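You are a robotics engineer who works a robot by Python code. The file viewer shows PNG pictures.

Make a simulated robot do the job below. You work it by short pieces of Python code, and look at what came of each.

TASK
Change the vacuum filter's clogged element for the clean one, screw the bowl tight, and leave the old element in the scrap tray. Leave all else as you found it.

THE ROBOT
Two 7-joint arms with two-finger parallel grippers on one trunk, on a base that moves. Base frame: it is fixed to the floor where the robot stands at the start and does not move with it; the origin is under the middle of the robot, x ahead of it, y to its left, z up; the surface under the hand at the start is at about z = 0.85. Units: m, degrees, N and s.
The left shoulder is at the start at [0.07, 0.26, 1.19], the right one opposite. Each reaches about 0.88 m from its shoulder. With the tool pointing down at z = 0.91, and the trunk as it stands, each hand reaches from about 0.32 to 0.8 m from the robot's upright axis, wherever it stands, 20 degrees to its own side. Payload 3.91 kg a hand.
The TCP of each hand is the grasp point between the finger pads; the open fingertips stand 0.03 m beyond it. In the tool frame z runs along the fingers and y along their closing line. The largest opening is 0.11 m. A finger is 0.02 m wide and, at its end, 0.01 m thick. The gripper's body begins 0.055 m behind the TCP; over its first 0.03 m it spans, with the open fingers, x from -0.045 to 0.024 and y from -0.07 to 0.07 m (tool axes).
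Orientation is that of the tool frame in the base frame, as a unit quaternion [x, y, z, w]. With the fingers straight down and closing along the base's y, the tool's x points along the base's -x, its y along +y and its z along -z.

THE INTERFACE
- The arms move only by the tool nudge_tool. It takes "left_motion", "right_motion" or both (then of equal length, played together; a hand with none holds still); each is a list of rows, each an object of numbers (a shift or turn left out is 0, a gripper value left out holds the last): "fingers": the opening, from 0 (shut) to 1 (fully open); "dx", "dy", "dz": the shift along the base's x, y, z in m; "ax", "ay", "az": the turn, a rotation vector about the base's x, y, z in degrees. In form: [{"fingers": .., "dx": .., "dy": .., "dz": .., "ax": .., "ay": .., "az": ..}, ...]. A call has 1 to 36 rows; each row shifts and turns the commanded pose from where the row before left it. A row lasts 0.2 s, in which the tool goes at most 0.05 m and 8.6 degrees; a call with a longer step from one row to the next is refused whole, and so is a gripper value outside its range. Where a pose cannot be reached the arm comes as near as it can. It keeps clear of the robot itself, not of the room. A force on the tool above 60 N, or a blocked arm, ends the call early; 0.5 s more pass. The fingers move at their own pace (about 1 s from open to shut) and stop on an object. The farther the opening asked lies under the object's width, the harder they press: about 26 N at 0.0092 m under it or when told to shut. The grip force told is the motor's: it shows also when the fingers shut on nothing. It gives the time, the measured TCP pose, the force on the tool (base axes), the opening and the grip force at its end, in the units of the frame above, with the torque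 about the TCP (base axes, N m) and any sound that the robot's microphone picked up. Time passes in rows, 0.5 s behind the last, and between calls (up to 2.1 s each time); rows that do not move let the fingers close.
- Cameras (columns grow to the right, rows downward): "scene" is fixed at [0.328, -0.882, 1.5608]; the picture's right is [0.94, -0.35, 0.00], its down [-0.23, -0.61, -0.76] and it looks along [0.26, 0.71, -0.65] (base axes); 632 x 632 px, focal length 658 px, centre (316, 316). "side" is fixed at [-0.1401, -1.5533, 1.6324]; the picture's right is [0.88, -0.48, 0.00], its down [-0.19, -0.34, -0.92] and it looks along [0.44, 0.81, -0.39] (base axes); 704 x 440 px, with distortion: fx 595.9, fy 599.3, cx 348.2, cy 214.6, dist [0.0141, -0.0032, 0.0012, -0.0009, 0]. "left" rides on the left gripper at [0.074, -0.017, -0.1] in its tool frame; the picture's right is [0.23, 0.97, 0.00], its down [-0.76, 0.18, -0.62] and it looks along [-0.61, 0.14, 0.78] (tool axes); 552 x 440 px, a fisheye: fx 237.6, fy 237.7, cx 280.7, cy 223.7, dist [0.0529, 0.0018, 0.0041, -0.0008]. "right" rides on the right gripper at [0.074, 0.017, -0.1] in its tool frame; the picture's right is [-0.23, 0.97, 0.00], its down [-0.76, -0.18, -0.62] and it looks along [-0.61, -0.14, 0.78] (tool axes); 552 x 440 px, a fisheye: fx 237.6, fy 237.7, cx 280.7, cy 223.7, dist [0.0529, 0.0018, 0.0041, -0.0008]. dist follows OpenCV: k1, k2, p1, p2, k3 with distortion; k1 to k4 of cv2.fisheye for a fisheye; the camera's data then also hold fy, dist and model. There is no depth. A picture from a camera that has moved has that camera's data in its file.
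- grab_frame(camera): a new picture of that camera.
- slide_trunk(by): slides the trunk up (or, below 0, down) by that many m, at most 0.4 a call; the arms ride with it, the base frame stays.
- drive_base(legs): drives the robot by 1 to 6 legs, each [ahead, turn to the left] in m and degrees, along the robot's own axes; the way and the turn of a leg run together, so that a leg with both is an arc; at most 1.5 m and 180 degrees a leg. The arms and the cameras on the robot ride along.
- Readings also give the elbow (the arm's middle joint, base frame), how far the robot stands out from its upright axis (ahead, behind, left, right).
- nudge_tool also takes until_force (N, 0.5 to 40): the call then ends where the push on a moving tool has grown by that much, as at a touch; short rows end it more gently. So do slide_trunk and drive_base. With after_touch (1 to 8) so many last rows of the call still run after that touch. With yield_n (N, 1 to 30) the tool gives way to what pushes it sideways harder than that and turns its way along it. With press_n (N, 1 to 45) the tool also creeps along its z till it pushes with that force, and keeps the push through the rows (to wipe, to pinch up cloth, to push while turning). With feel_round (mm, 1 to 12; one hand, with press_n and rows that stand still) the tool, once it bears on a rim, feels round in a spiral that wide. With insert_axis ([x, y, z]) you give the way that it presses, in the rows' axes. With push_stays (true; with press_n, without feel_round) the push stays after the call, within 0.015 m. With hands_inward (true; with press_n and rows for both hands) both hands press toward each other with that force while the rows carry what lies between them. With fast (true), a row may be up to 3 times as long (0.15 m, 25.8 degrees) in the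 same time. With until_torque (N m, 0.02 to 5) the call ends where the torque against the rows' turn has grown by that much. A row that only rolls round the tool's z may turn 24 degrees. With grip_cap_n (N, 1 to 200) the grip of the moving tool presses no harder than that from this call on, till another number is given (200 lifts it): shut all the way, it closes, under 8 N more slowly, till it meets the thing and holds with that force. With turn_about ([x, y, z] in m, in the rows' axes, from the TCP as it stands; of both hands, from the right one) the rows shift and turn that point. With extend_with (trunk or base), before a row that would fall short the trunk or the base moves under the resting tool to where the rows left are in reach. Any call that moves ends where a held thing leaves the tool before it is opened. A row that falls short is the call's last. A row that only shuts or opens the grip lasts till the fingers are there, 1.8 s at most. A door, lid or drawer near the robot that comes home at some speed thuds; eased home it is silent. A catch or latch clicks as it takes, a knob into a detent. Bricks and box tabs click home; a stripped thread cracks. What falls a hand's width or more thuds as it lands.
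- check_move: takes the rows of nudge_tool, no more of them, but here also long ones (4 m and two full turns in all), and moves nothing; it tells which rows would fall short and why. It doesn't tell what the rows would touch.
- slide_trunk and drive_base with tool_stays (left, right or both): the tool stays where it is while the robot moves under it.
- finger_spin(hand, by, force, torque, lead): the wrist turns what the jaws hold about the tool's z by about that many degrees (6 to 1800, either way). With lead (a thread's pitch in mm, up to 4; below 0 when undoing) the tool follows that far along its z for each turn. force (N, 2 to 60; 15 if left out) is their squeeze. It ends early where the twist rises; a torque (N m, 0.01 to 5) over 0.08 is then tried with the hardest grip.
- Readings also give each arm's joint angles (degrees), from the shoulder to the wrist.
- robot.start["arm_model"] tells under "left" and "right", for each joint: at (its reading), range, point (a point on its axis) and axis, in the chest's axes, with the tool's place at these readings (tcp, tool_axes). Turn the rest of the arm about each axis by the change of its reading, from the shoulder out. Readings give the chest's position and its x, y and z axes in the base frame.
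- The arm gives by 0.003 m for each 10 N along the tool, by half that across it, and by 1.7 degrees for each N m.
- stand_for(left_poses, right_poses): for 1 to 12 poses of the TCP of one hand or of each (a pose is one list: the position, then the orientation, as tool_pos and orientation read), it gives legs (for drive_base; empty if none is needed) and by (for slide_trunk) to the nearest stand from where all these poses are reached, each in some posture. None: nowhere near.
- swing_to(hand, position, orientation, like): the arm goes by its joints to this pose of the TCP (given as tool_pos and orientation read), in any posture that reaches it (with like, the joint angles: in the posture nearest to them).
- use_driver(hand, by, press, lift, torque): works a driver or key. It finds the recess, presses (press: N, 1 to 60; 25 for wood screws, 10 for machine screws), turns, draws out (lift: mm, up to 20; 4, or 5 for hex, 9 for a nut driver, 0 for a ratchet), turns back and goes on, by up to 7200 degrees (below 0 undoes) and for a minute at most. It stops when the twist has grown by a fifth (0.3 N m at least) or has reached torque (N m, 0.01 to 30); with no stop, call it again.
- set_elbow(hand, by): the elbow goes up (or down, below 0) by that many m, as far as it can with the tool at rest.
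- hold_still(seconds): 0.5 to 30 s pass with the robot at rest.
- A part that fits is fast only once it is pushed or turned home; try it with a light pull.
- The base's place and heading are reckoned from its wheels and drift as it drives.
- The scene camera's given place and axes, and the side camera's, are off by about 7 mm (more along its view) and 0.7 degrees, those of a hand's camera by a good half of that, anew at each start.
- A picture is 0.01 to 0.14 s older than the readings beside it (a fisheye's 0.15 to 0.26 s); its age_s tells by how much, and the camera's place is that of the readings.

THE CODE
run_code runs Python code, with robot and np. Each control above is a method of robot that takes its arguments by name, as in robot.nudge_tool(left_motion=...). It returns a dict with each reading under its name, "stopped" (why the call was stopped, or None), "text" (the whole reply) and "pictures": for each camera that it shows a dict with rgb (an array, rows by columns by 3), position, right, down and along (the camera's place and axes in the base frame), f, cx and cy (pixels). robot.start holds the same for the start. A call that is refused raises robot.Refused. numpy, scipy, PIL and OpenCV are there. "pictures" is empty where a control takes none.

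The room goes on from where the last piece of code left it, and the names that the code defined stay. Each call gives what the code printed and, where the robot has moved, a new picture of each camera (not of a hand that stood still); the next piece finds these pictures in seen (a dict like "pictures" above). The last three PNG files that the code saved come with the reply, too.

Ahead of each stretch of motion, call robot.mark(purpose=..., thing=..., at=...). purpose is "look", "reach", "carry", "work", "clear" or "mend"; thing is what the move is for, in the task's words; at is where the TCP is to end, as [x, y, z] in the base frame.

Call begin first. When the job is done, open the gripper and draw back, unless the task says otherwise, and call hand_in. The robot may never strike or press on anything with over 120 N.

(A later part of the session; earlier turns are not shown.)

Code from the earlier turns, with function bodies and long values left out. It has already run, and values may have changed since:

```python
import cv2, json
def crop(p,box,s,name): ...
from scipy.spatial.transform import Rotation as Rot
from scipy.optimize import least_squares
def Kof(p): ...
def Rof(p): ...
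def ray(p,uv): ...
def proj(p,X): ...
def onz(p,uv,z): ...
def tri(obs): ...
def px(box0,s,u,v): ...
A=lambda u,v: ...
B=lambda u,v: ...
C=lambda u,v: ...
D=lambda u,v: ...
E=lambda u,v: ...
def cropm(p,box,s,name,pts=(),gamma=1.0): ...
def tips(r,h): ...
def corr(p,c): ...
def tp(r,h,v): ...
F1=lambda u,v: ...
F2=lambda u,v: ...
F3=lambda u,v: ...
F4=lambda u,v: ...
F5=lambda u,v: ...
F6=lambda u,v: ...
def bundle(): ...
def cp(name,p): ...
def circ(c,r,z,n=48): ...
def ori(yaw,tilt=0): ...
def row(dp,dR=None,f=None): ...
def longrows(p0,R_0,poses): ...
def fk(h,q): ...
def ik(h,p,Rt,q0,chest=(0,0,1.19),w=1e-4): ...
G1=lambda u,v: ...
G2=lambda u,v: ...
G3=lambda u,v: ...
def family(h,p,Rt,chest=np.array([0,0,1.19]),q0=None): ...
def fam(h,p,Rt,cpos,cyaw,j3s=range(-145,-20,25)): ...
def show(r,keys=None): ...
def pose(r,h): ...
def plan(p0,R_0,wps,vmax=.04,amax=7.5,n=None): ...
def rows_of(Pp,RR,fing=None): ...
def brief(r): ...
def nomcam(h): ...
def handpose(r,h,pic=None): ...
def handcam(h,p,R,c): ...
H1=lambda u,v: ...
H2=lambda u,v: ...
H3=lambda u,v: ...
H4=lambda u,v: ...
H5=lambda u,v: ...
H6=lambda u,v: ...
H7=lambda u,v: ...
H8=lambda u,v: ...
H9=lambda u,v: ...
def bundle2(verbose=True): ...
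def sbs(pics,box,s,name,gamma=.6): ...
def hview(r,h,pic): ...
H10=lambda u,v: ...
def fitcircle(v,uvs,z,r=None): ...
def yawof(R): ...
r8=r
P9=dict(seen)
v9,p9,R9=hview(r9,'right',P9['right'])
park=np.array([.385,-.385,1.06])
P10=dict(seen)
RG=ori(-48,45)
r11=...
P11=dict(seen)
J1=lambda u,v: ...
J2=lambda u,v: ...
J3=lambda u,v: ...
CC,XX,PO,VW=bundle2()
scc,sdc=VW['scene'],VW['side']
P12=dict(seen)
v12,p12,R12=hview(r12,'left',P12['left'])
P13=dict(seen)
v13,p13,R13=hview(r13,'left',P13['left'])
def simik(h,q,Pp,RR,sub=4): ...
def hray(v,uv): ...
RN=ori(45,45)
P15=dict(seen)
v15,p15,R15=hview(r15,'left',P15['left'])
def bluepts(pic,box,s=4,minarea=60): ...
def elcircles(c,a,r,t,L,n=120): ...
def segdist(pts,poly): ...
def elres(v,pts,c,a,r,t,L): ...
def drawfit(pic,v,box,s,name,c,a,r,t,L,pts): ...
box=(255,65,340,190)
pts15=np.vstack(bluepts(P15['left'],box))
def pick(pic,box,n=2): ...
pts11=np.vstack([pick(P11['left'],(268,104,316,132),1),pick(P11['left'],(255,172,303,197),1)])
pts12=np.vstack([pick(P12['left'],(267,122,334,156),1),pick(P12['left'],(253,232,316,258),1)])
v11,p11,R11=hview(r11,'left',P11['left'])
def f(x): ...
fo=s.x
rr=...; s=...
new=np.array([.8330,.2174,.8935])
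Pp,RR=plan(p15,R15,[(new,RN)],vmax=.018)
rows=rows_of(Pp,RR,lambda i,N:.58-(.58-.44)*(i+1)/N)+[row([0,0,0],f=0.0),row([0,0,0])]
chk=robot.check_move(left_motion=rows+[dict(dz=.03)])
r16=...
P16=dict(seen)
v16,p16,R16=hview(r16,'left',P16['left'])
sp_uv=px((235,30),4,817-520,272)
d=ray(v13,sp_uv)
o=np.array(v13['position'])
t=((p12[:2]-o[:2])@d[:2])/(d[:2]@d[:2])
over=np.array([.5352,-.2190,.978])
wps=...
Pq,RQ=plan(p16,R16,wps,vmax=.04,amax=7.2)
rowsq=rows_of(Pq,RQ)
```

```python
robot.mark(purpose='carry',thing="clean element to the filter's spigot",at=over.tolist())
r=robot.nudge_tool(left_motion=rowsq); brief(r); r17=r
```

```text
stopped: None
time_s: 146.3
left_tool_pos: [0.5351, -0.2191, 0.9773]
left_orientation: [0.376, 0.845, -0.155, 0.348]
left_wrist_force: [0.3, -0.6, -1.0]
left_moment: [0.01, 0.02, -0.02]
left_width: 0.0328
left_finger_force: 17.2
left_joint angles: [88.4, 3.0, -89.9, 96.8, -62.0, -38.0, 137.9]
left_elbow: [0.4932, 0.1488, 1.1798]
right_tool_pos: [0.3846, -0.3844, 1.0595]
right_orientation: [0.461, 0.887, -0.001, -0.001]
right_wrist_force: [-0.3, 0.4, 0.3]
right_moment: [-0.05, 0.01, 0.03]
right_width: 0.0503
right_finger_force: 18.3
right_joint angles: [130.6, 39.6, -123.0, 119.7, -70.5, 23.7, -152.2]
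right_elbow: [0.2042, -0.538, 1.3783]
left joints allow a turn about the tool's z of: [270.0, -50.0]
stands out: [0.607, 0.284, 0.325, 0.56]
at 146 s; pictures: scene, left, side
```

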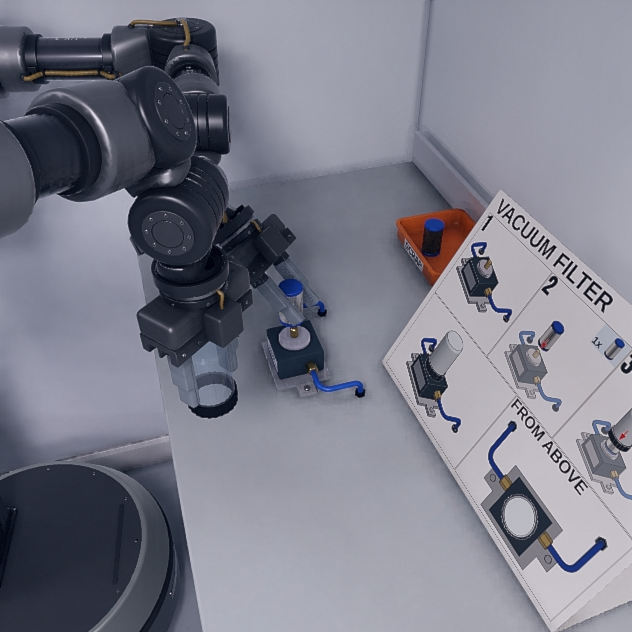

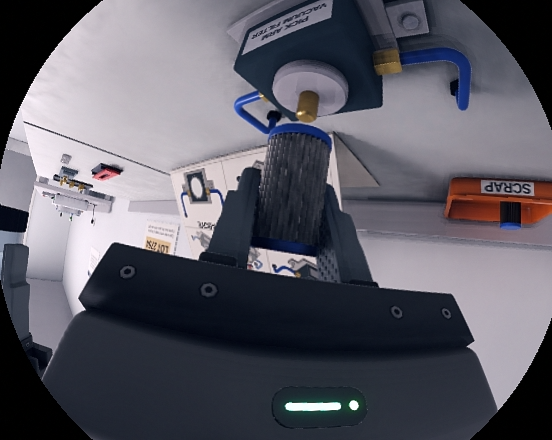

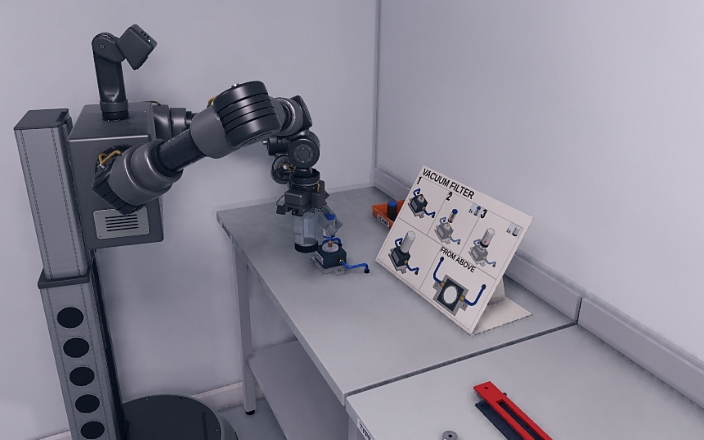

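```python
P17=dict(seen); P17['right']=robot.grab_frame(camera='right')['pictures']['right']
v17,p17,R17=hview(r17,'left',P17['left']); print(p17,(R17*RG.inv()).as_rotvec(degrees=True))
sbs([P10['scene'],P13['scene'],P17['scene']],(270,262,318,358),9,'a.png',.6)
sbs([P12['right'],P13['right'],P17['right']],(430,25,552,125),4,'b.png',.6)
sbs([P12['left'],P13['left'],P17['left']],(240,35,360,270),4,'c.png',.6)
```

```text
[ 0.5357 -0.2198  0.9775] [ 0.1323  0.2881 -0.0001]
at 146 s; pictures: a.png, b.png, c.png
```

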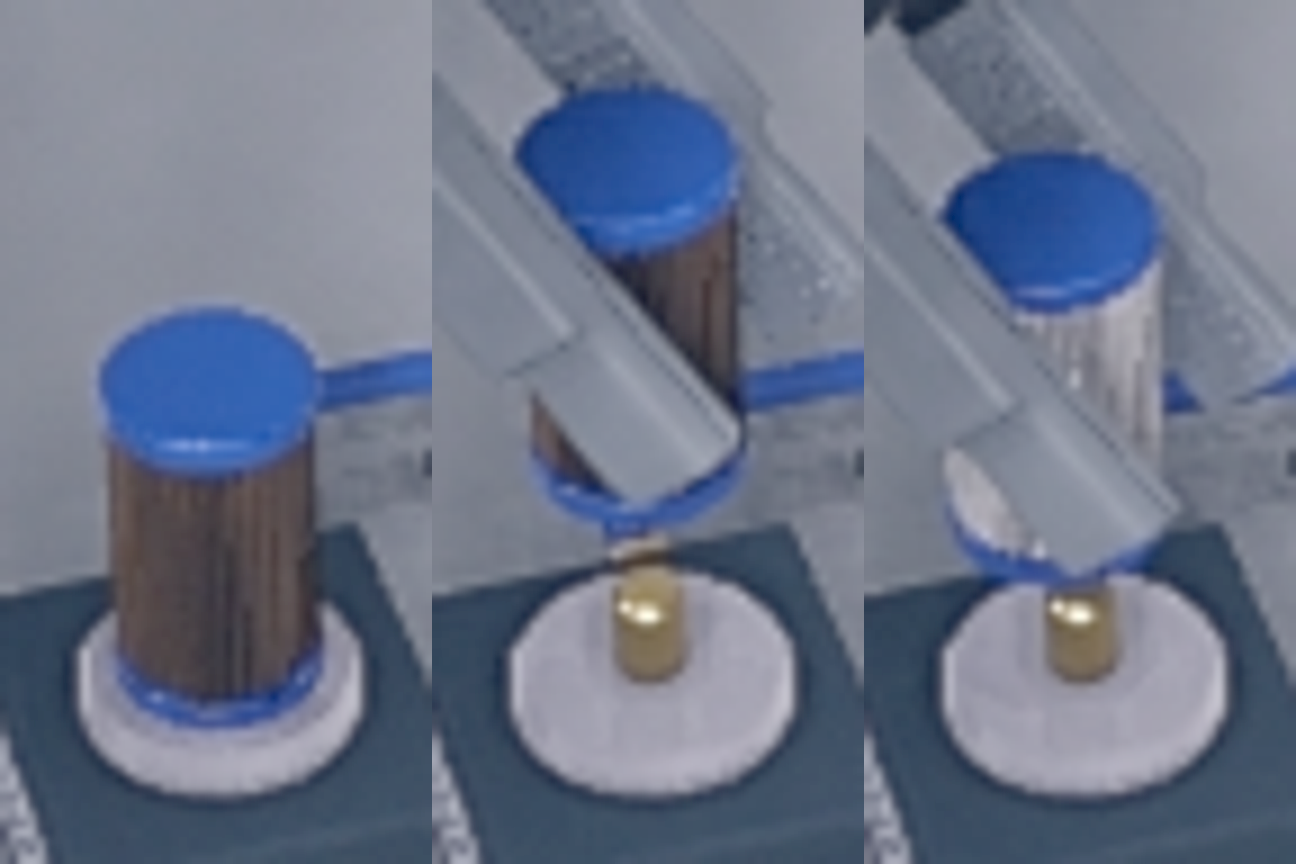

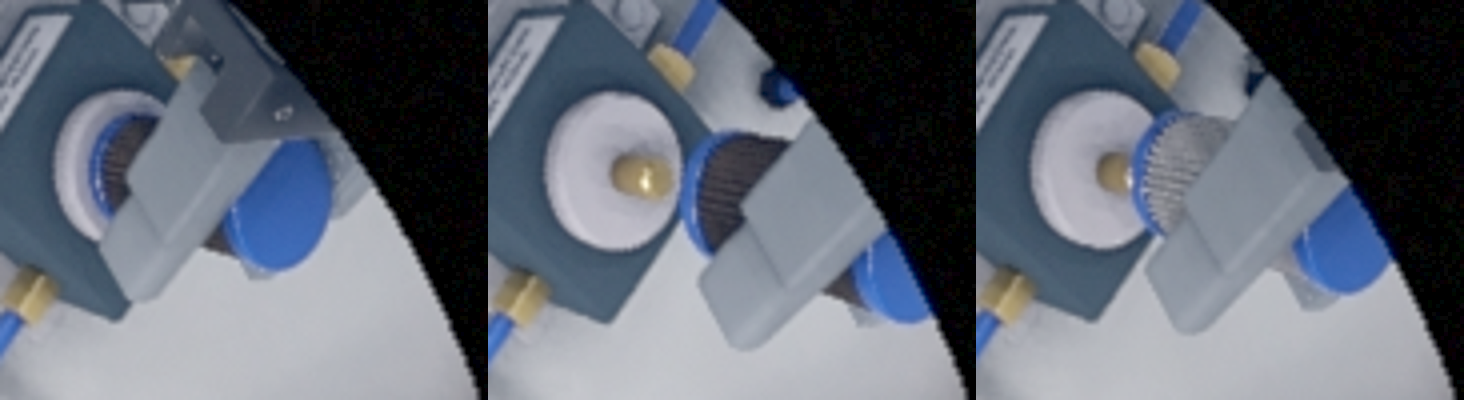

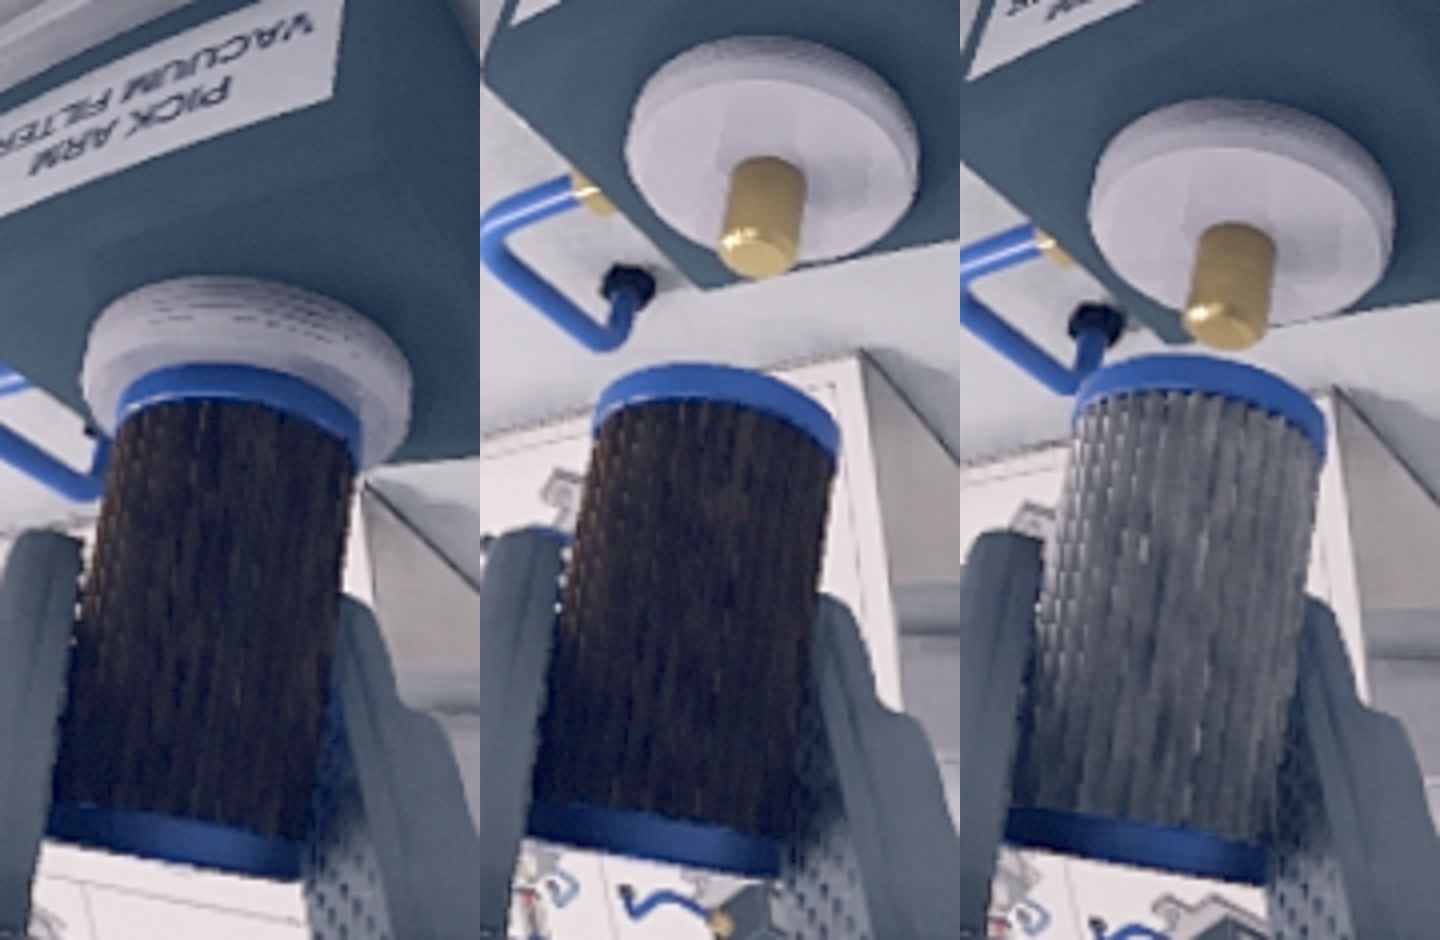

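```python
fdir=np.array([np.cos(np.radians(-48)),np.sin(np.radians(-48)),0]); ldir=np.array([-fdir[1],fdir[0],0])
K1=lambda u,v:px((240,35),4,u,v)
def onf(v,uv,X0):
    d=ray(v,uv);o=np.array(v['position']); return o+d*((X0-o)@fdir)/(d@fdir)
def lat_of(v,uvl,uvr,X0):
    # bisector of the two tangent rays, at the given depth
    out=[]
    o=np.array(v['position']); a=[np.arctan2(ray(v,uv)@ldir,ray(v,uv)@fdir) for uv in(uvl,uvr)]
    return o@ldir+np.tan(np.mean(a))*((X0-o)@fdir), np.sin(abs(a[1]-a[0])/2)*((X0-o)@fdir)/np.cos(np.mean(a))
X0=np.array([.5353,-.2187,.92])
print('P12 neck',lat_of(v12,K1(82,365),K1(412,405),X0),'el',lat_of(v12,K1(117,418),K1(362,452),X0))
print('P13 neck',lat_of(v13,K1(625-480,148),K1(918-480,175),X0),'spigot',lat_of(v13,K1(720-480,240),K1(797-480,250),X0),'el',lat_of(v13,K1(595-480,418),K1(840-480,452),X0))
print('P17 neck',lat_of(v17,K1(1089-960,205),K1(1393-960,238),X0),'spigot',lat_of(v17,K1(1185-960,308),K1(1267-960,320),X0),'el',lat_of(v17,K1(1074-960,410),K1(1327-960,445),X0-.0037*fdir))
print('spigot top',onf(v13,K1(757-480,253),X0),onf(v17,K1(1224-960,324),X0))
```

```text
P12 neck (np.float64(0.2521322928934695), np.float64(0.02270470956093253)) el (np.float64(0.2521504384048534), np.float64(0.01665533263419372))
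P13 neck (np.float64(0.2530034522510353), np.float64(0.022483743269303517)) spigot (np.float64(0.2528222456151854), np.float64(0.005708726895245075)) el (np.float64(0.2512035643370155), np.float64(0.016588157854367326))
P17 neck (np.float64(0.25264229546826006), np.float64(0.02249040044994923)) spigot (np.float64(0.2524547381837425), np.float64(0.005862979717934155)) el (np.float64(0.25082726391214744), np.float64(0.016553644339937126))
spigot top [ 0.5363 -0.2178  0.9201] [ 0.536  -0.2181  0.9179]
at 146 s; pictures: none, as the robot has not moved
```

```python
sh=.0031*fdir+.0013*ldir
dR=ori(-48,45.7)*ori(-48,45).inv()
rows=[row(sh*.6+[0,0,-.003],dR),row(sh*.4+[0,0,-.003]),dict(dz=-.003),dict(dz=-.003)]+[dict(dz=-.0025)]*9
robot.mark(purpose='work',thing="push the clean element on to the spigot",at=(np.r_[p17[:2],.947]+sh).tolist())
r=robot.nudge_tool(left_motion=rows,until_force=5); brief(r); r18=r
```

```text
stopped: stopped in row 13 (left hand): the force on the tool changed by as much as was asked; the commanded pose now lies on the row's line, as far along as the tool got
time_s: 149.6
left_tool_pos: [0.5365, -0.2196, 0.9479]
left_orientation: [0.374, 0.842, -0.158, 0.354]
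left_wrist_force: [-1.1, -1.7, -0.7]
left_moment: [0.03, -0.05, -0.01]
left_width: 0.0328
left_finger_force: 17.4
left_joint angles: [84.6, 3.6, -91.7, 95.6, -56.7, -41.4, 133.0]
left_elbow: [0.4911, 0.1517, 1.1556]
right_tool_pos: [0.3842, -0.3849, 1.0594]
right_orientation: [0.461, 0.887, -0.001, -0.001]
right_wrist_force: [-0.7, 0.3, -0.6]
right_moment: [-0.02, -0.02, -0.01]
right_width: 0.0503
right_finger_force: 18.0
right_joint angles: [130.6, 39.6, -123.0, 119.7, -70.5, 23.8, -152.2]
right_elbow: [0.2053, -0.5364, 1.3811]
left joints allow a turn about the tool's z of: [340.0, -90.0]
stands out: [0.61, 0.284, 0.326, 0.561]
heard: snap
stopped in row 13 (left hand): the force on the tool changed by as much as was asked; the commanded pose now lies on the row's line, as far along as the tool got
at 150 s; pictures: scene, left, side
```

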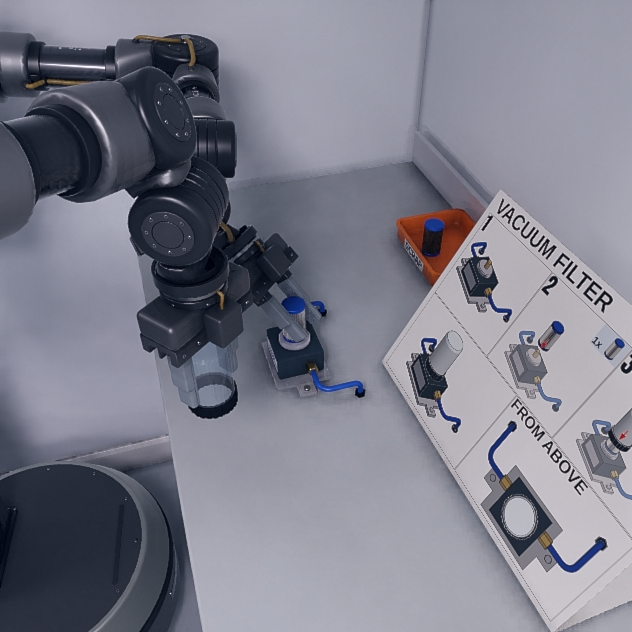

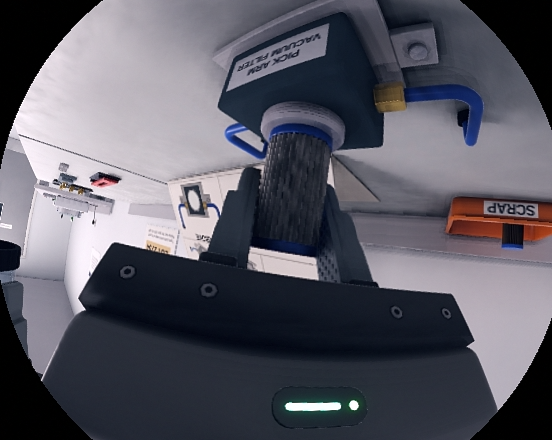

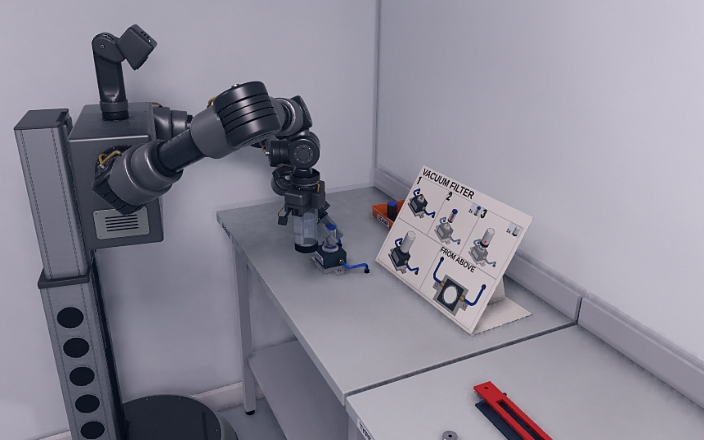

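```python
r=robot.nudge_tool(left_motion=[dict(dz=-.0012)]*5,until_force=10); brief(r); r19=r
P19={k:robot.grab_frame(camera=k)['pictures'][k] for k in('scene','left','right')}
sbs([P12['scene'],P19['scene']],(270,282,318,358),11,'a.png',.6)
sbs([P12['left'],P19['left']],(240,85,360,270),5,'c.png',.6)
```

```text
stopped: stopped in row 5 (left hand): the force on the tool changed by as much as was asked; the commanded pose now lies on the row's line, as far along as the tool got
time_s: 151.4
left_tool_pos: [0.5365, -0.2196, 0.9478]
left_orientation: [0.374, 0.843, -0.158, 0.354]
left_wrist_force: [-1.5, -3.0, 1.5]
left_moment: [-0.02, 0.01, -0.02]
left_width: 0.0328
left_finger_force: 17.6
left_joint angles: [84.4, 3.6, -91.5, 95.6, -56.9, -41.4, 132.9]
left_elbow: [0.4901, 0.1516, 1.1532]
right_tool_pos: [0.3842, -0.3848, 1.0596]
right_orientation: [0.461, 0.887, -0.001, -0.001]
right_wrist_force: [-0.7, 0.0, -1.2]
right_moment: [0.0, -0.01, 0.0]
right_width: 0.0503
right_finger_force: 18.3
right_joint angles: [130.7, 39.6, -123.0, 119.7, -70.5, 23.8, -152.2]
right_elbow: [0.2053, -0.5364, 1.3811]
left joints allow a turn about the tool's z of: [340.0, -90.0]
stands out: [0.61, 0.284, 0.326, 0.561]
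stopped in row 5 (left hand): the force on the tool changed by as much as was asked; the commanded pose now lies on the row's line, as far along as the tool got
at 151 s; pictures: scene, side, a.png, c.png
```

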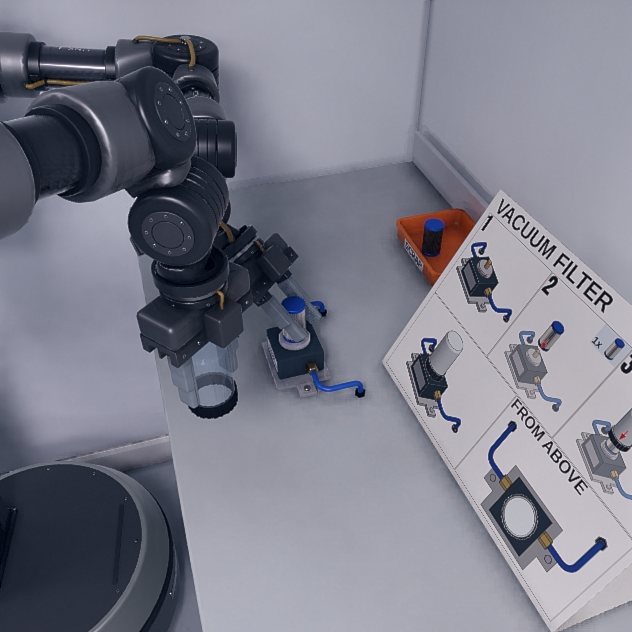

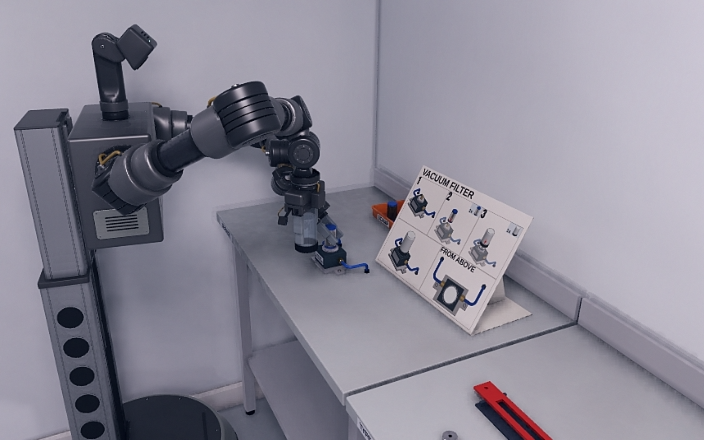

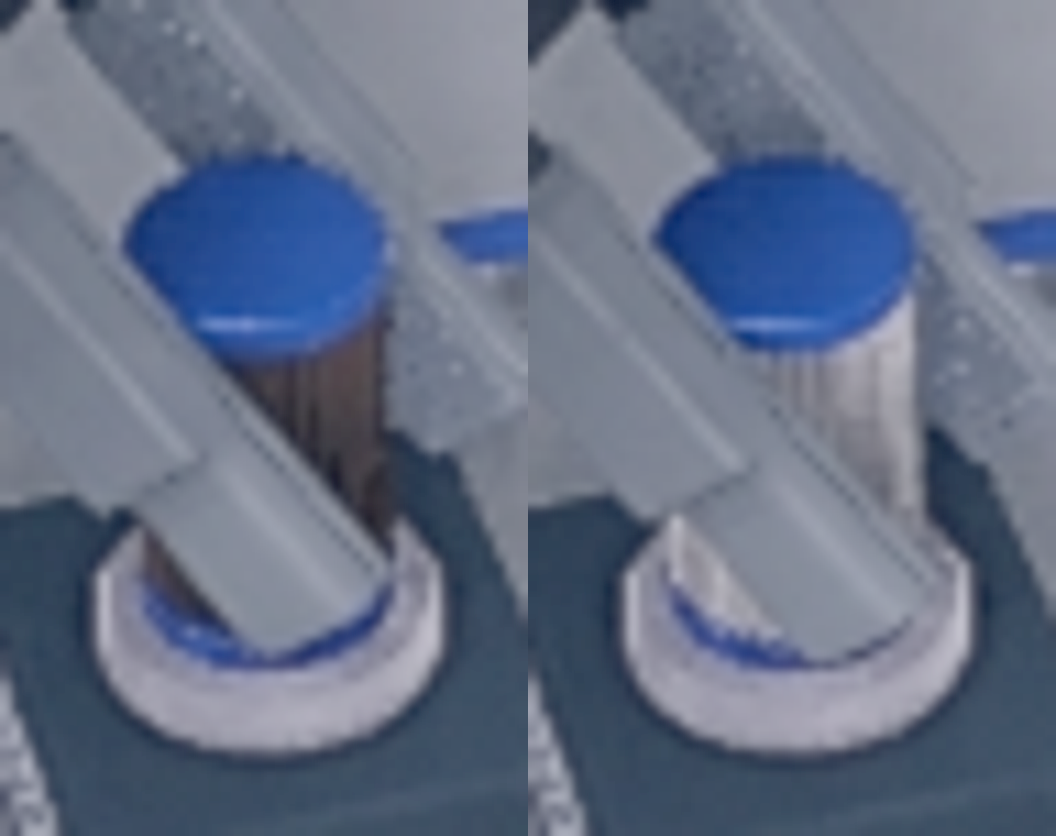

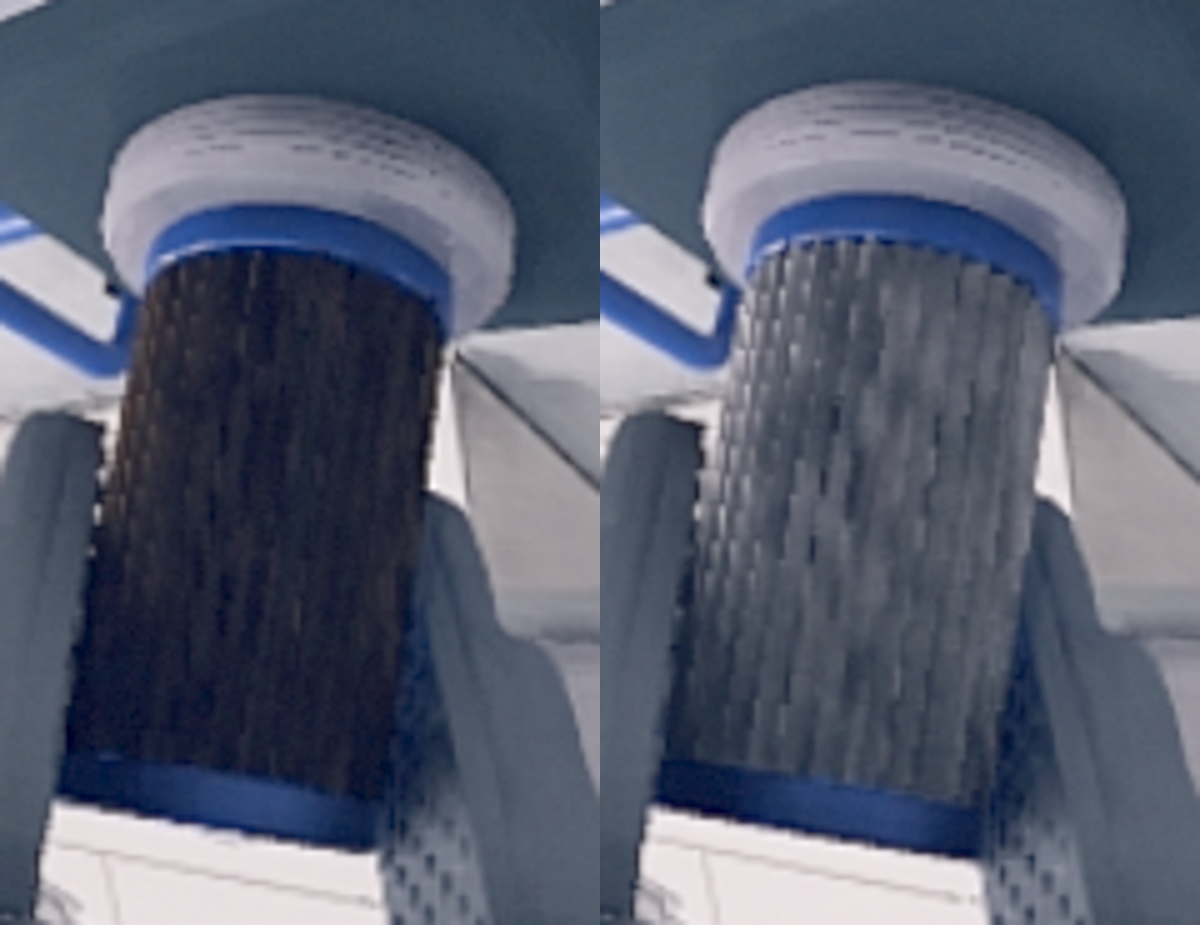

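```python
v19,p19,R19=hview(r19,'left',P19['left'])
rest=np.array([.735,-.05,1.02])
wps=[(p19+[0,0,.062]-.012*fdir,R19),(np.array([.62,-.135,1.025]),ori(-36,41)),(rest,ori(-25,35))]
Pq,RQ=plan(p19,R19,wps,vmax=.038,amax=7)
for pp,(q,e,err) in zip(Pq[1:],simik('left',r19['left_joint angles'],Pq,RQ,2)): print(pp,np.round(q),e,round(err,4))
rowsq=[row([0,0,0],f=.55)]+rows_of(Pq,RQ)
chk=robot.check_move(left_motion=rowsq); print(chk['text'])
if 'every row' in chk['text']:
    robot.mark(purpose='clear',thing="clean element",at=rest.tolist())
    r=robot.nudge_tool(left_motion=rowsq); brief(r); r20=r
```

```text
[ 0.5327 -0.2192  0.9705] [ 87.   3. -90.  97. -61. -40. 137.] [0.4918 0.1481 1.1708] 0.0
[ 0.5298 -0.2131  1.0057] [ 91.   3. -87. 100. -66. -37. 142.] [0.4928 0.1501 1.1971] 0.0
[ 0.538  -0.2005  1.0155] [ 92.   4. -87. 100. -70. -36. 146.] [0.4934 0.1541 1.2079] 0.0
[ 0.5669 -0.1762  1.0214] [ 93.   7. -86.  98. -71. -34. 146.] [0.4969 0.1729 1.214 ] 0.0
[ 0.6028 -0.1484  1.0245] [ 94.  10. -86.  95. -71. -31. 143.] [0.4999 0.1945 1.217 ] 0.0
[ 0.6329 -0.1248  1.025 ] [ 94.  12. -86.  91. -70. -29. 140.] [0.5013 0.209  1.2187] 0.0
[ 0.6615 -0.1029  1.0248] [ 94.  14. -86.  86. -70. -27. 137.] [0.5019 0.2202 1.22  ] 0.0
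[ 0.6906 -0.0814  1.0238] [ 94.  15. -86.  81. -69. -24. 134.] [0.5021 0.2272 1.2214] 0.0
[ 0.7201 -0.0603  1.0217] [ 95.  15. -87.  74. -69. -21. 130.] [0.502  0.2294 1.2226] 0.0
[ 0.735 -0.05   1.02 ] [ 95.  15. -88.  70. -68. -20. 128.] [0.502  0.2284 1.2231] 0.0
every row is in reach
stopped: None
time_s: 154.2
left_tool_pos: [0.7347, -0.0508, 1.019]
left_orientation: [0.206, 0.931, -0.067, 0.294]
left_wrist_force: [-0.8, -0.2, -0.7]
left_moment: [0.01, 0.0, 0.0]
left_width: 0.0609
left_finger_force: 0.1
left_joint angles: [94.5, 15.5, -86.4, 70.5, -68.8, -20.5, 128.1]
left_elbow: [0.5029, 0.2285, 1.2197]
right_tool_pos: [0.3847, -0.3843, 1.0595]
right_orientation: [0.461, 0.887, -0.001, 0.0]
right_wrist_force: [0.0, 0.6, 0.6]
right_moment: [-0.02, -0.03, 0.01]
right_width: 0.0503
right_finger_force: 18.5
right_joint angles: [131.2, 39.5, -122.9, 119.5, -70.9, 24.4, -152.4]
right_elbow: [0.2031, -0.5351, 1.3784]
left joints allow a turn about the tool's z of: [330.0, -50.0]
stands out: [0.761, 0.284, 0.403, 0.56]
at 154 s; pictures: scene, left, side
```

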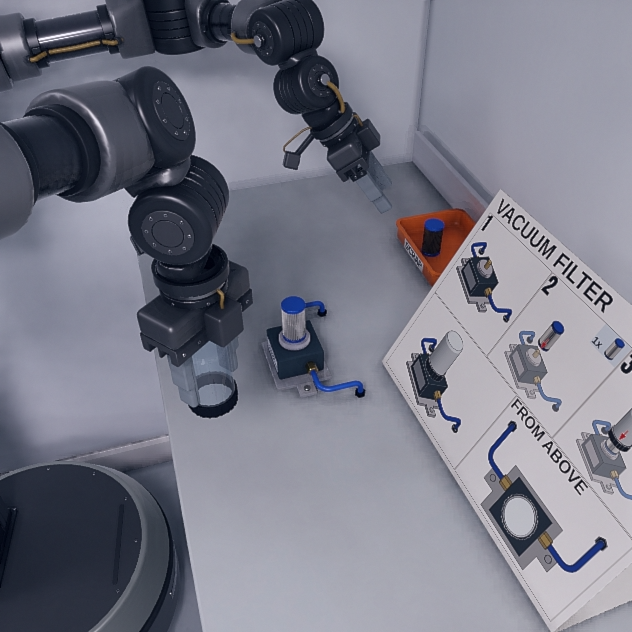

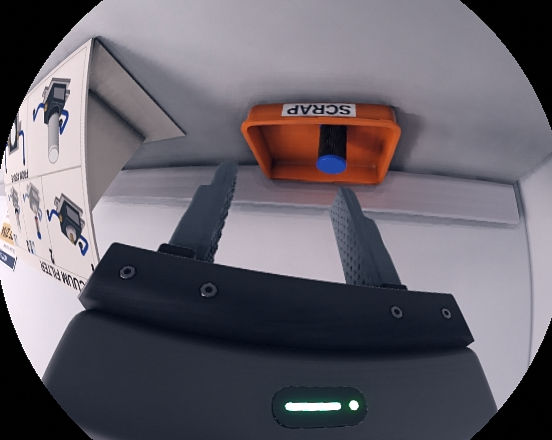

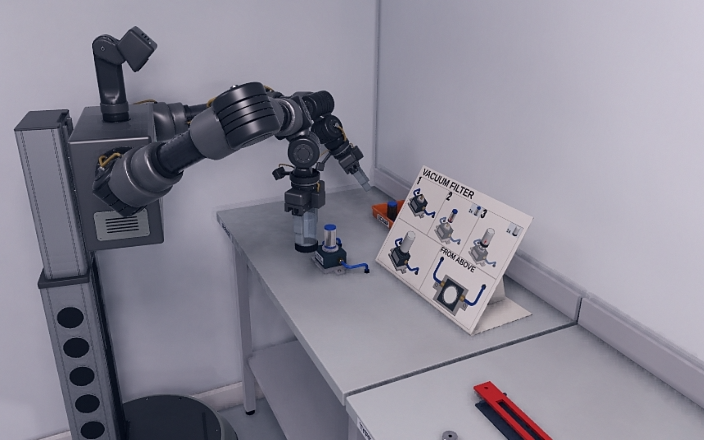

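```python
P20=dict(seen)
Pp,RR=plan(park,ori(-55),[(np.r_[p9[:2],1.045],R9),(np.r_[p9[:2],1.025],R9)],vmax=.033)
Pp2,RR2=plan(Pp[-1],R9,[(p9,R9)],vmax=.018)
rows=rows_of(Pp,RR)+rows_of(Pp2,RR2); print(np.round(Pp,4),len(rows))
chk=robot.check_move(right_motion=rows); print(chk['text'])
if 'every row' in chk['text']:
    robot.mark(purpose='carry',thing="bowl back on the filter",at=[p9[0],p9[1],.956])
    r=robot.nudge_tool(right_motion=rows); brief(r); r21=r
```

```text
[[ 0.385  -0.385   1.06  ]
 [ 0.402  -0.3661  1.06  ]
 [ 0.4331 -0.3314  1.0597]
 [ 0.4604 -0.3011  1.0591]
 [ 0.4837 -0.2752  1.0581]
 [ 0.5028 -0.254   1.0565]
 [ 0.5176 -0.2374  1.0544]
 [ 0.5281 -0.2258  1.0517]
 [ 0.534  -0.2192  1.0482]
 [ 0.5354 -0.2177  1.0412]
 [ 0.5354 -0.2177  1.025 ]] 15
every row is in reach
stopped: None
time_s: 157.8
left_tool_pos: [0.7346, -0.0506, 1.0192]
left_orientation: [0.205, 0.931, -0.067, 0.295]
left_wrist_force: [0.4, 0.0, 0.5]
left_moment: [-0.02, 0.01, -0.02]
left_width: 0.0609
left_finger_force: 0.0
left_joint angles: [94.6, 15.5, -86.4, 70.7, -68.9, -20.7, 128.2]
left_elbow: [0.5029, 0.2285, 1.2197]
right_tool_pos: [0.536, -0.2173, 0.9684]
right_orientation: [0.326, 0.945, 0.0, -0.002]
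right_wrist_force: [-0.5, 0.0, -1.6]
right_moment: [0.02, -0.03, -0.01]
right_width: 0.0503
right_finger_force: 18.3
right_joint angles: [113.0, 6.2, -123.4, 85.6, -60.9, 25.1, -165.2]
right_elbow: [0.3566, -0.3585, 1.3195]
right joints allow a turn about the tool's z of: [340.0, -20.0]
stands out: [0.761, 0.284, 0.404, 0.35]
at 158 s; pictures: scene, right, side
```

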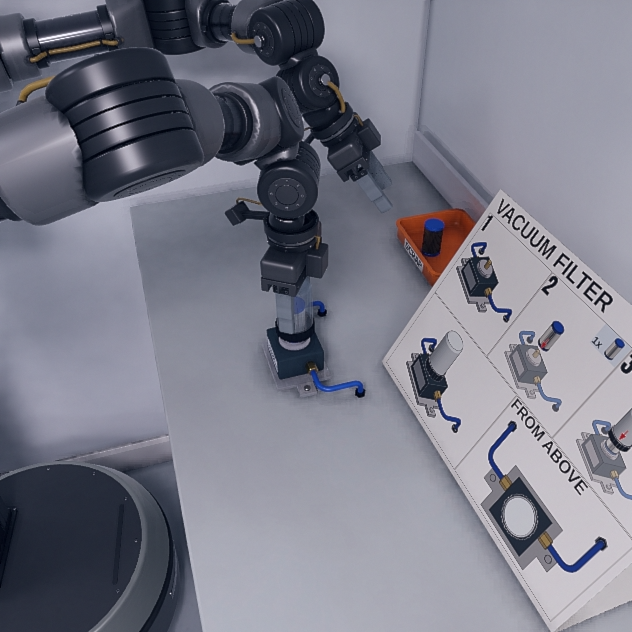

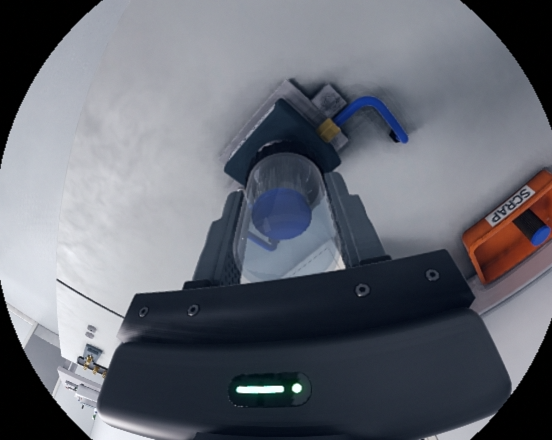

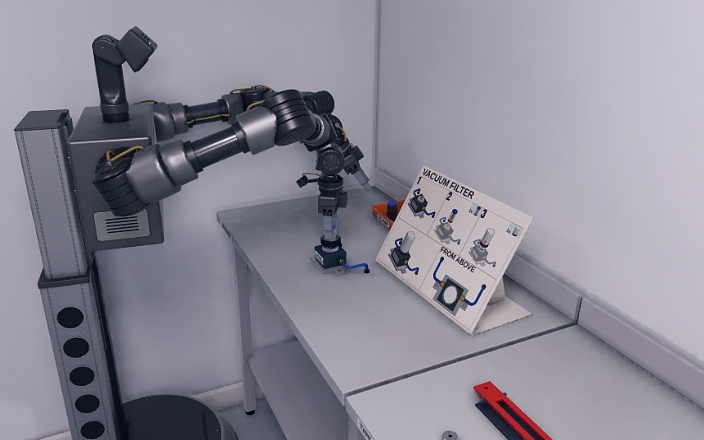

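```python
P21=dict(seen)
v21,p21,R21=hview(r21,'right',P21['right']); print(p21,yawof(R21),R21.apply([0,0,1]))
sbs([r8['pictures']['right'],P9['right'],P21['right']],(215,70,365,290),3,'a.png',.6)
sbs([P9['scene'],P21['scene']],(260,280,330,365),9,'b.png',.6)
# fit the camera shift between P9 and P21 from tracked features on known planes
def gray(p): return cv2.cvtColor(p['rgb'],cv2.COLOR_RGB2GRAY)
def track(pa,pb,uvs):
    a=np.float32(uvs).reshape(-1,1,2); b,st,err=cv2.calcOpticalFlowPyrLK(gray(pa),gray(pb),a,None,winSize=(13,13),maxLevel=2)
    return b.reshape(-1,2)
F=[((228,173),.894),((283,101),.86),((293,81),.855),((331,130),.875),((345,160),.894),((401,136),.853),((406,140),.872),((369,102),.875),((464,235),.883),((485,283),.883),((58,281),.85),((92,353),.86)]
b=track(P9['right'],P21['right'],[f[0] for f in F]); print(b-np.array([f[0] for f in F]))
Xs=np.array([onz(v9,f[0],f[1]) for f in F])
def res(x):
    v=handcam('right',p9+x[:3],Rot.from_rotvec(x[3:])*R9,CC['right']); return np.r_[((proj(v,Xs)-b)/.3).ravel(),x[3:]/np.radians(.3)]
s=least_squares(res,np.zeros(6),x_scale=.001,loss='soft_l1'); print(s.x[:3]*1000,np.degrees(s.x[3:]),np.round(s.fun,1))
```

```text
[ 0.536  -0.2163  0.9682] -38.14051309380799 [-0.0043  0.002  -1.    ]
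Traceback (most recent call last):
  File "code52", line 4, in <module>
    sbs([r8['pictures']['right'],P9['right'],P21['right']],(215,70,365,290),3,'a.png',.6)
         ~~~~~~~~~~~~~~^^^^^^^^^
KeyError: 'right'
at 158 s; pictures: none, as the robot has not moved
```

```python
sbs([P9['right'],P21['right']],(215,70,365,290),4,'a.png',.6)
sbs([P9['scene'],P21['scene']],(260,280,330,365),9,'b.png',.6)
def gray(p): return cv2.cvtColor(p['rgb'],cv2.COLOR_RGB2GRAY)
def track(pa,pb,uvs):
    a=np.float32(uvs).reshape(-1,1,2); b,st,err=cv2.calcOpticalFlowPyrLK(gray(pa),gray(pb),a,None,winSize=(13,13),maxLevel=1)
    return b.reshape(-1,2)
F=[((228,173),.894),((283,101),.86),((293,81),.855),((331,130),.875),((345,160),.894),((401,136),.853),((406,140),.872),((369,102),.875),((464,235),.883),((485,283),.883),((58,281),.85),((92,353),.86)]
b=track(P9['right'],P21['right'],[f[0] for f in F]); print(b-np.array([f[0] for f in F]))
Xs=np.array([onz(v9,f[0],f[1]) for f in F])
def res(x):
    v=handcam('right',p9+x[:3],Rot.from_rotvec(x[3:])*R9,CC['right']); return np.r_[((proj(v,Xs)-b)/.3).ravel(),x[3:]/np.radians(.3)]
s=least_squares(res,np.zeros(6),x_scale=.001,loss='soft_l1'); print(s.x[:3]*1000,np.degrees(s.x[3:]),np.round(s.fun,1))
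```

```text
[[-2.4278 -0.8536]
 [-2.732  -0.6028]
 [-2.1478 -0.3014]
 [-3.6507 -1.0439]
 [-2.8814 -1.2397]
 [-2.8096 -1.5313]
 [-2.5481 -1.2871]
 [-2.8749 -0.7912]
 [-0.5698 -1.1303]
 [-1.0302 -0.4502]
 [-0.3564 -0.6712]
 [-0.4873 -0.7353]]
[2.0168 1.3337 1.207 ] [ 0.0163 -0.0689  0.0533] [ 0.2 -0.6  0.3 -0.3 -1.9 -1.   2.6  0.2 -0.3  0.2  1.3  1.7 -0.2  0.6
 -0.5 -0.8 -3.4  0.9  0.1 -0.4  0.2 -0.1  0.8  0.7  0.1 -0.2  0.2]
at 158 s; pictures: a.png, b.png
```

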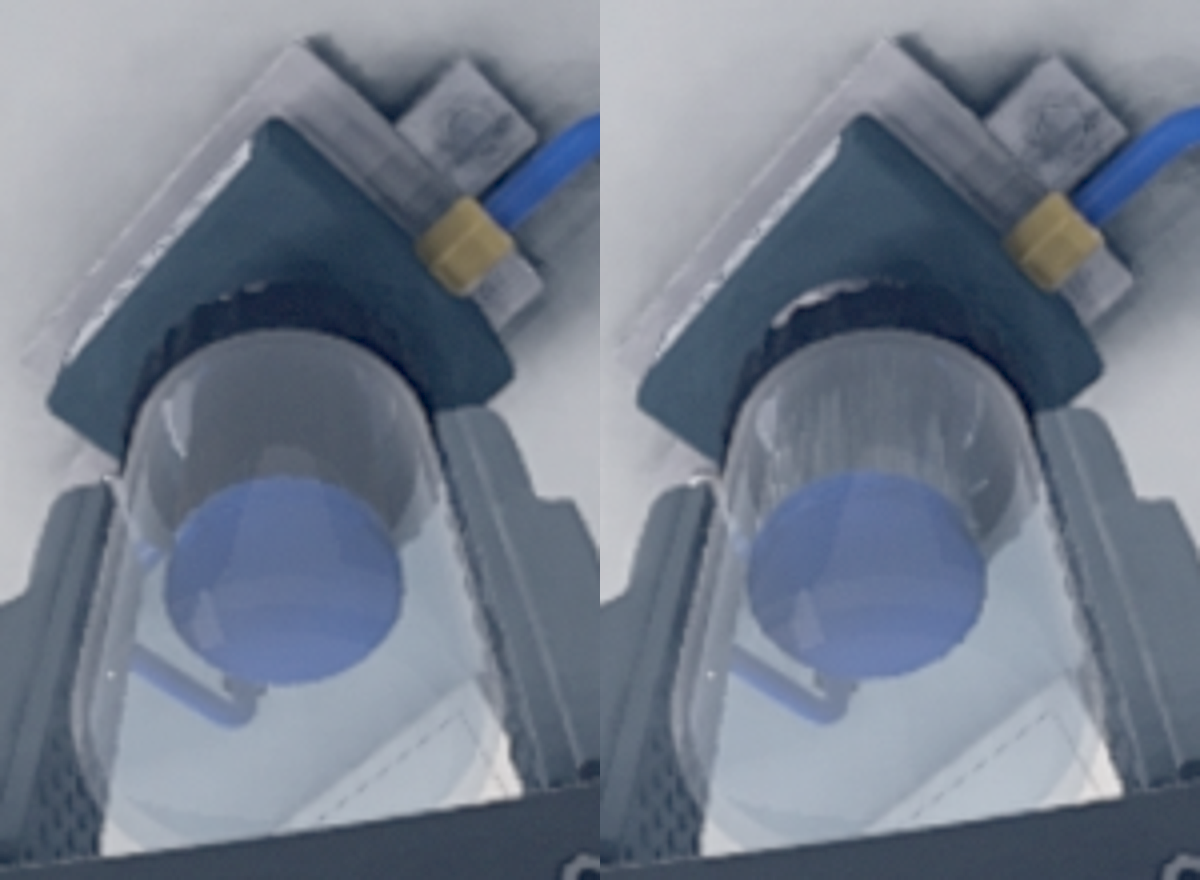

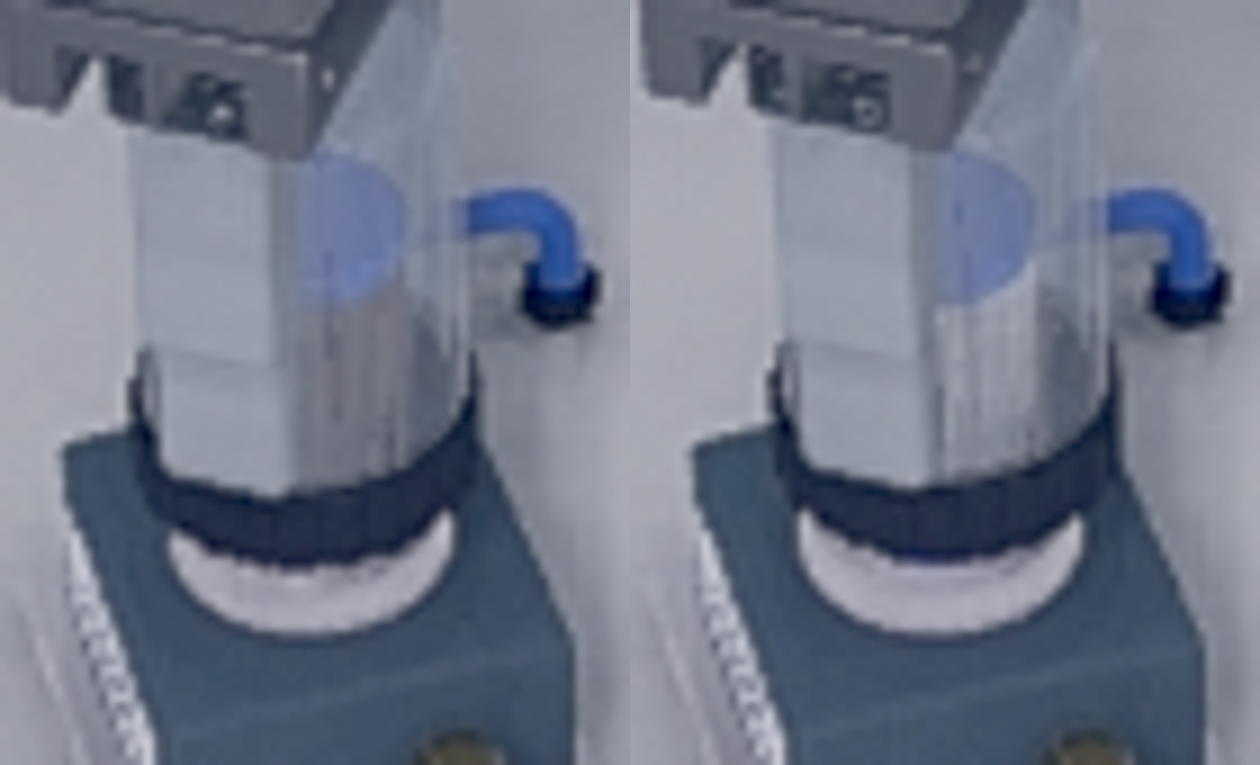

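```python
rows=[dict(dx=-.0014,dy=-.0007,dz=-.002),dict(dx=-.0007,dy=-.0003,dz=-.002)]+[dict(dz=-.0016)]*9
r=robot.nudge_tool(right_motion=rows,until_force=4); brief(r); r22=r
```

```text
stopped: stopped in row 10 (right hand): the force on the tool changed by as much as was asked; the commanded pose now lies on the row's line, as far along as the tool got
time_s: 160.2
left_tool_pos: [0.7344, -0.0506, 1.0192]
left_orientation: [0.205, 0.931, -0.067, 0.295]
left_wrist_force: [0.0, -0.1, 0.2]
left_moment: [-0.03, 0.01, -0.03]
left_width: 0.0609
left_finger_force: 0.2
left_joint angles: [94.5, 15.5, -86.4, 70.7, -68.9, -20.7, 128.2]
left_elbow: [0.5029, 0.2285, 1.2197]
right_tool_pos: [0.5352, -0.2188, 0.9553]
right_orientation: [0.326, 0.945, 0.0, -0.001]
right_wrist_force: [-0.4, -0.3, 0.1]
right_moment: [0.08, 0.04, 0.02]
right_width: 0.0504
right_finger_force: 17.2
right_joint angles: [111.7, 6.5, -123.7, 86.1, -60.2, 23.7, -165.0]
right_elbow: [0.3581, -0.3649, 1.309]
right joints allow a turn about the tool's z of: [340.0, -20.0]
stands out: [0.761, 0.284, 0.404, 0.352]
stopped in row 10 (right hand): the force on the tool changed by as much as was asked; the commanded pose now lies on the row's line, as far along as the tool got
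at 160 s; pictures: scene, right, side
```

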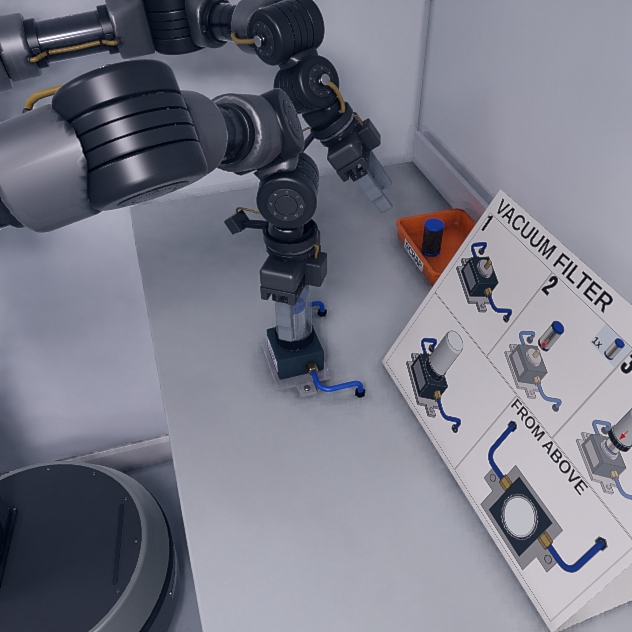

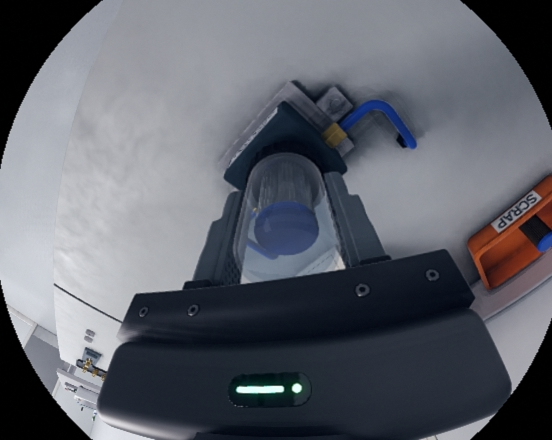

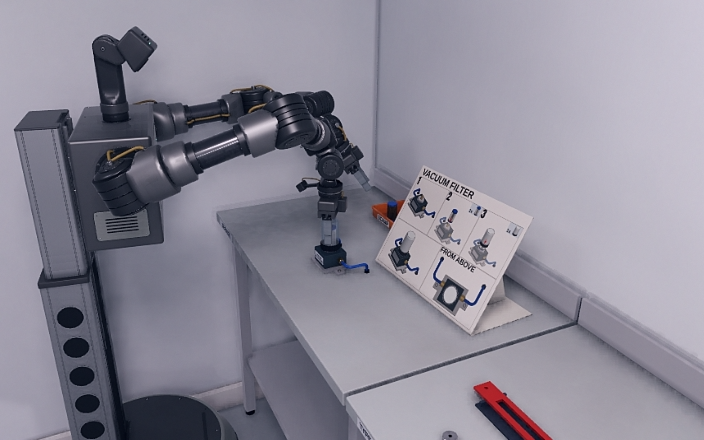

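```python
P22=dict(seen)
robot.mark(purpose='work',thing="screw the bowl on",at=[.535,-.218,.950])
rows=[dict(az=-6),dict(az=-8)]+[dict(az=-16)]*18
print(robot.check_move(right_motion=rows)['text'])
r=robot.nudge_tool(right_motion=rows,press_n=5,until_torque=0.4); brief(r); r23=r
```

```text
every row is in reach
stopped: None
time_s: 164.7
left_tool_pos: [0.7347, -0.0502, 1.0197]
left_orientation: [0.206, 0.931, -0.068, 0.295]
left_wrist_force: [0.1, 0.8, 0.8]
left_moment: [-0.02, 0.0, 0.02]
left_width: 0.0609
left_finger_force: 0.0
left_joint angles: [94.5, 15.5, -86.4, 70.7, -68.9, -20.7, 128.2]
left_elbow: [0.5029, 0.2285, 1.2197]
right_tool_pos: [0.535, -0.2184, 0.9547]
right_orientation: [-0.172, 0.985, 0.0, -0.001]
right_wrist_force: [0.7, 1.8, 4.9]
right_moment: [-0.02, 0.04, 0.05]
right_width: 0.0504
right_finger_force: 17.9
right_joint angles: [98.3, 10.4, -98.2, 79.9, -84.9, 9.4, 127.0]
right_elbow: [0.3698, -0.3856, 1.2368]
right joints allow a turn about the tool's z of: [40.0, -320.0]
stands out: [0.761, 0.284, 0.404, 0.368]
at 165 s; pictures: scene, right, side
```

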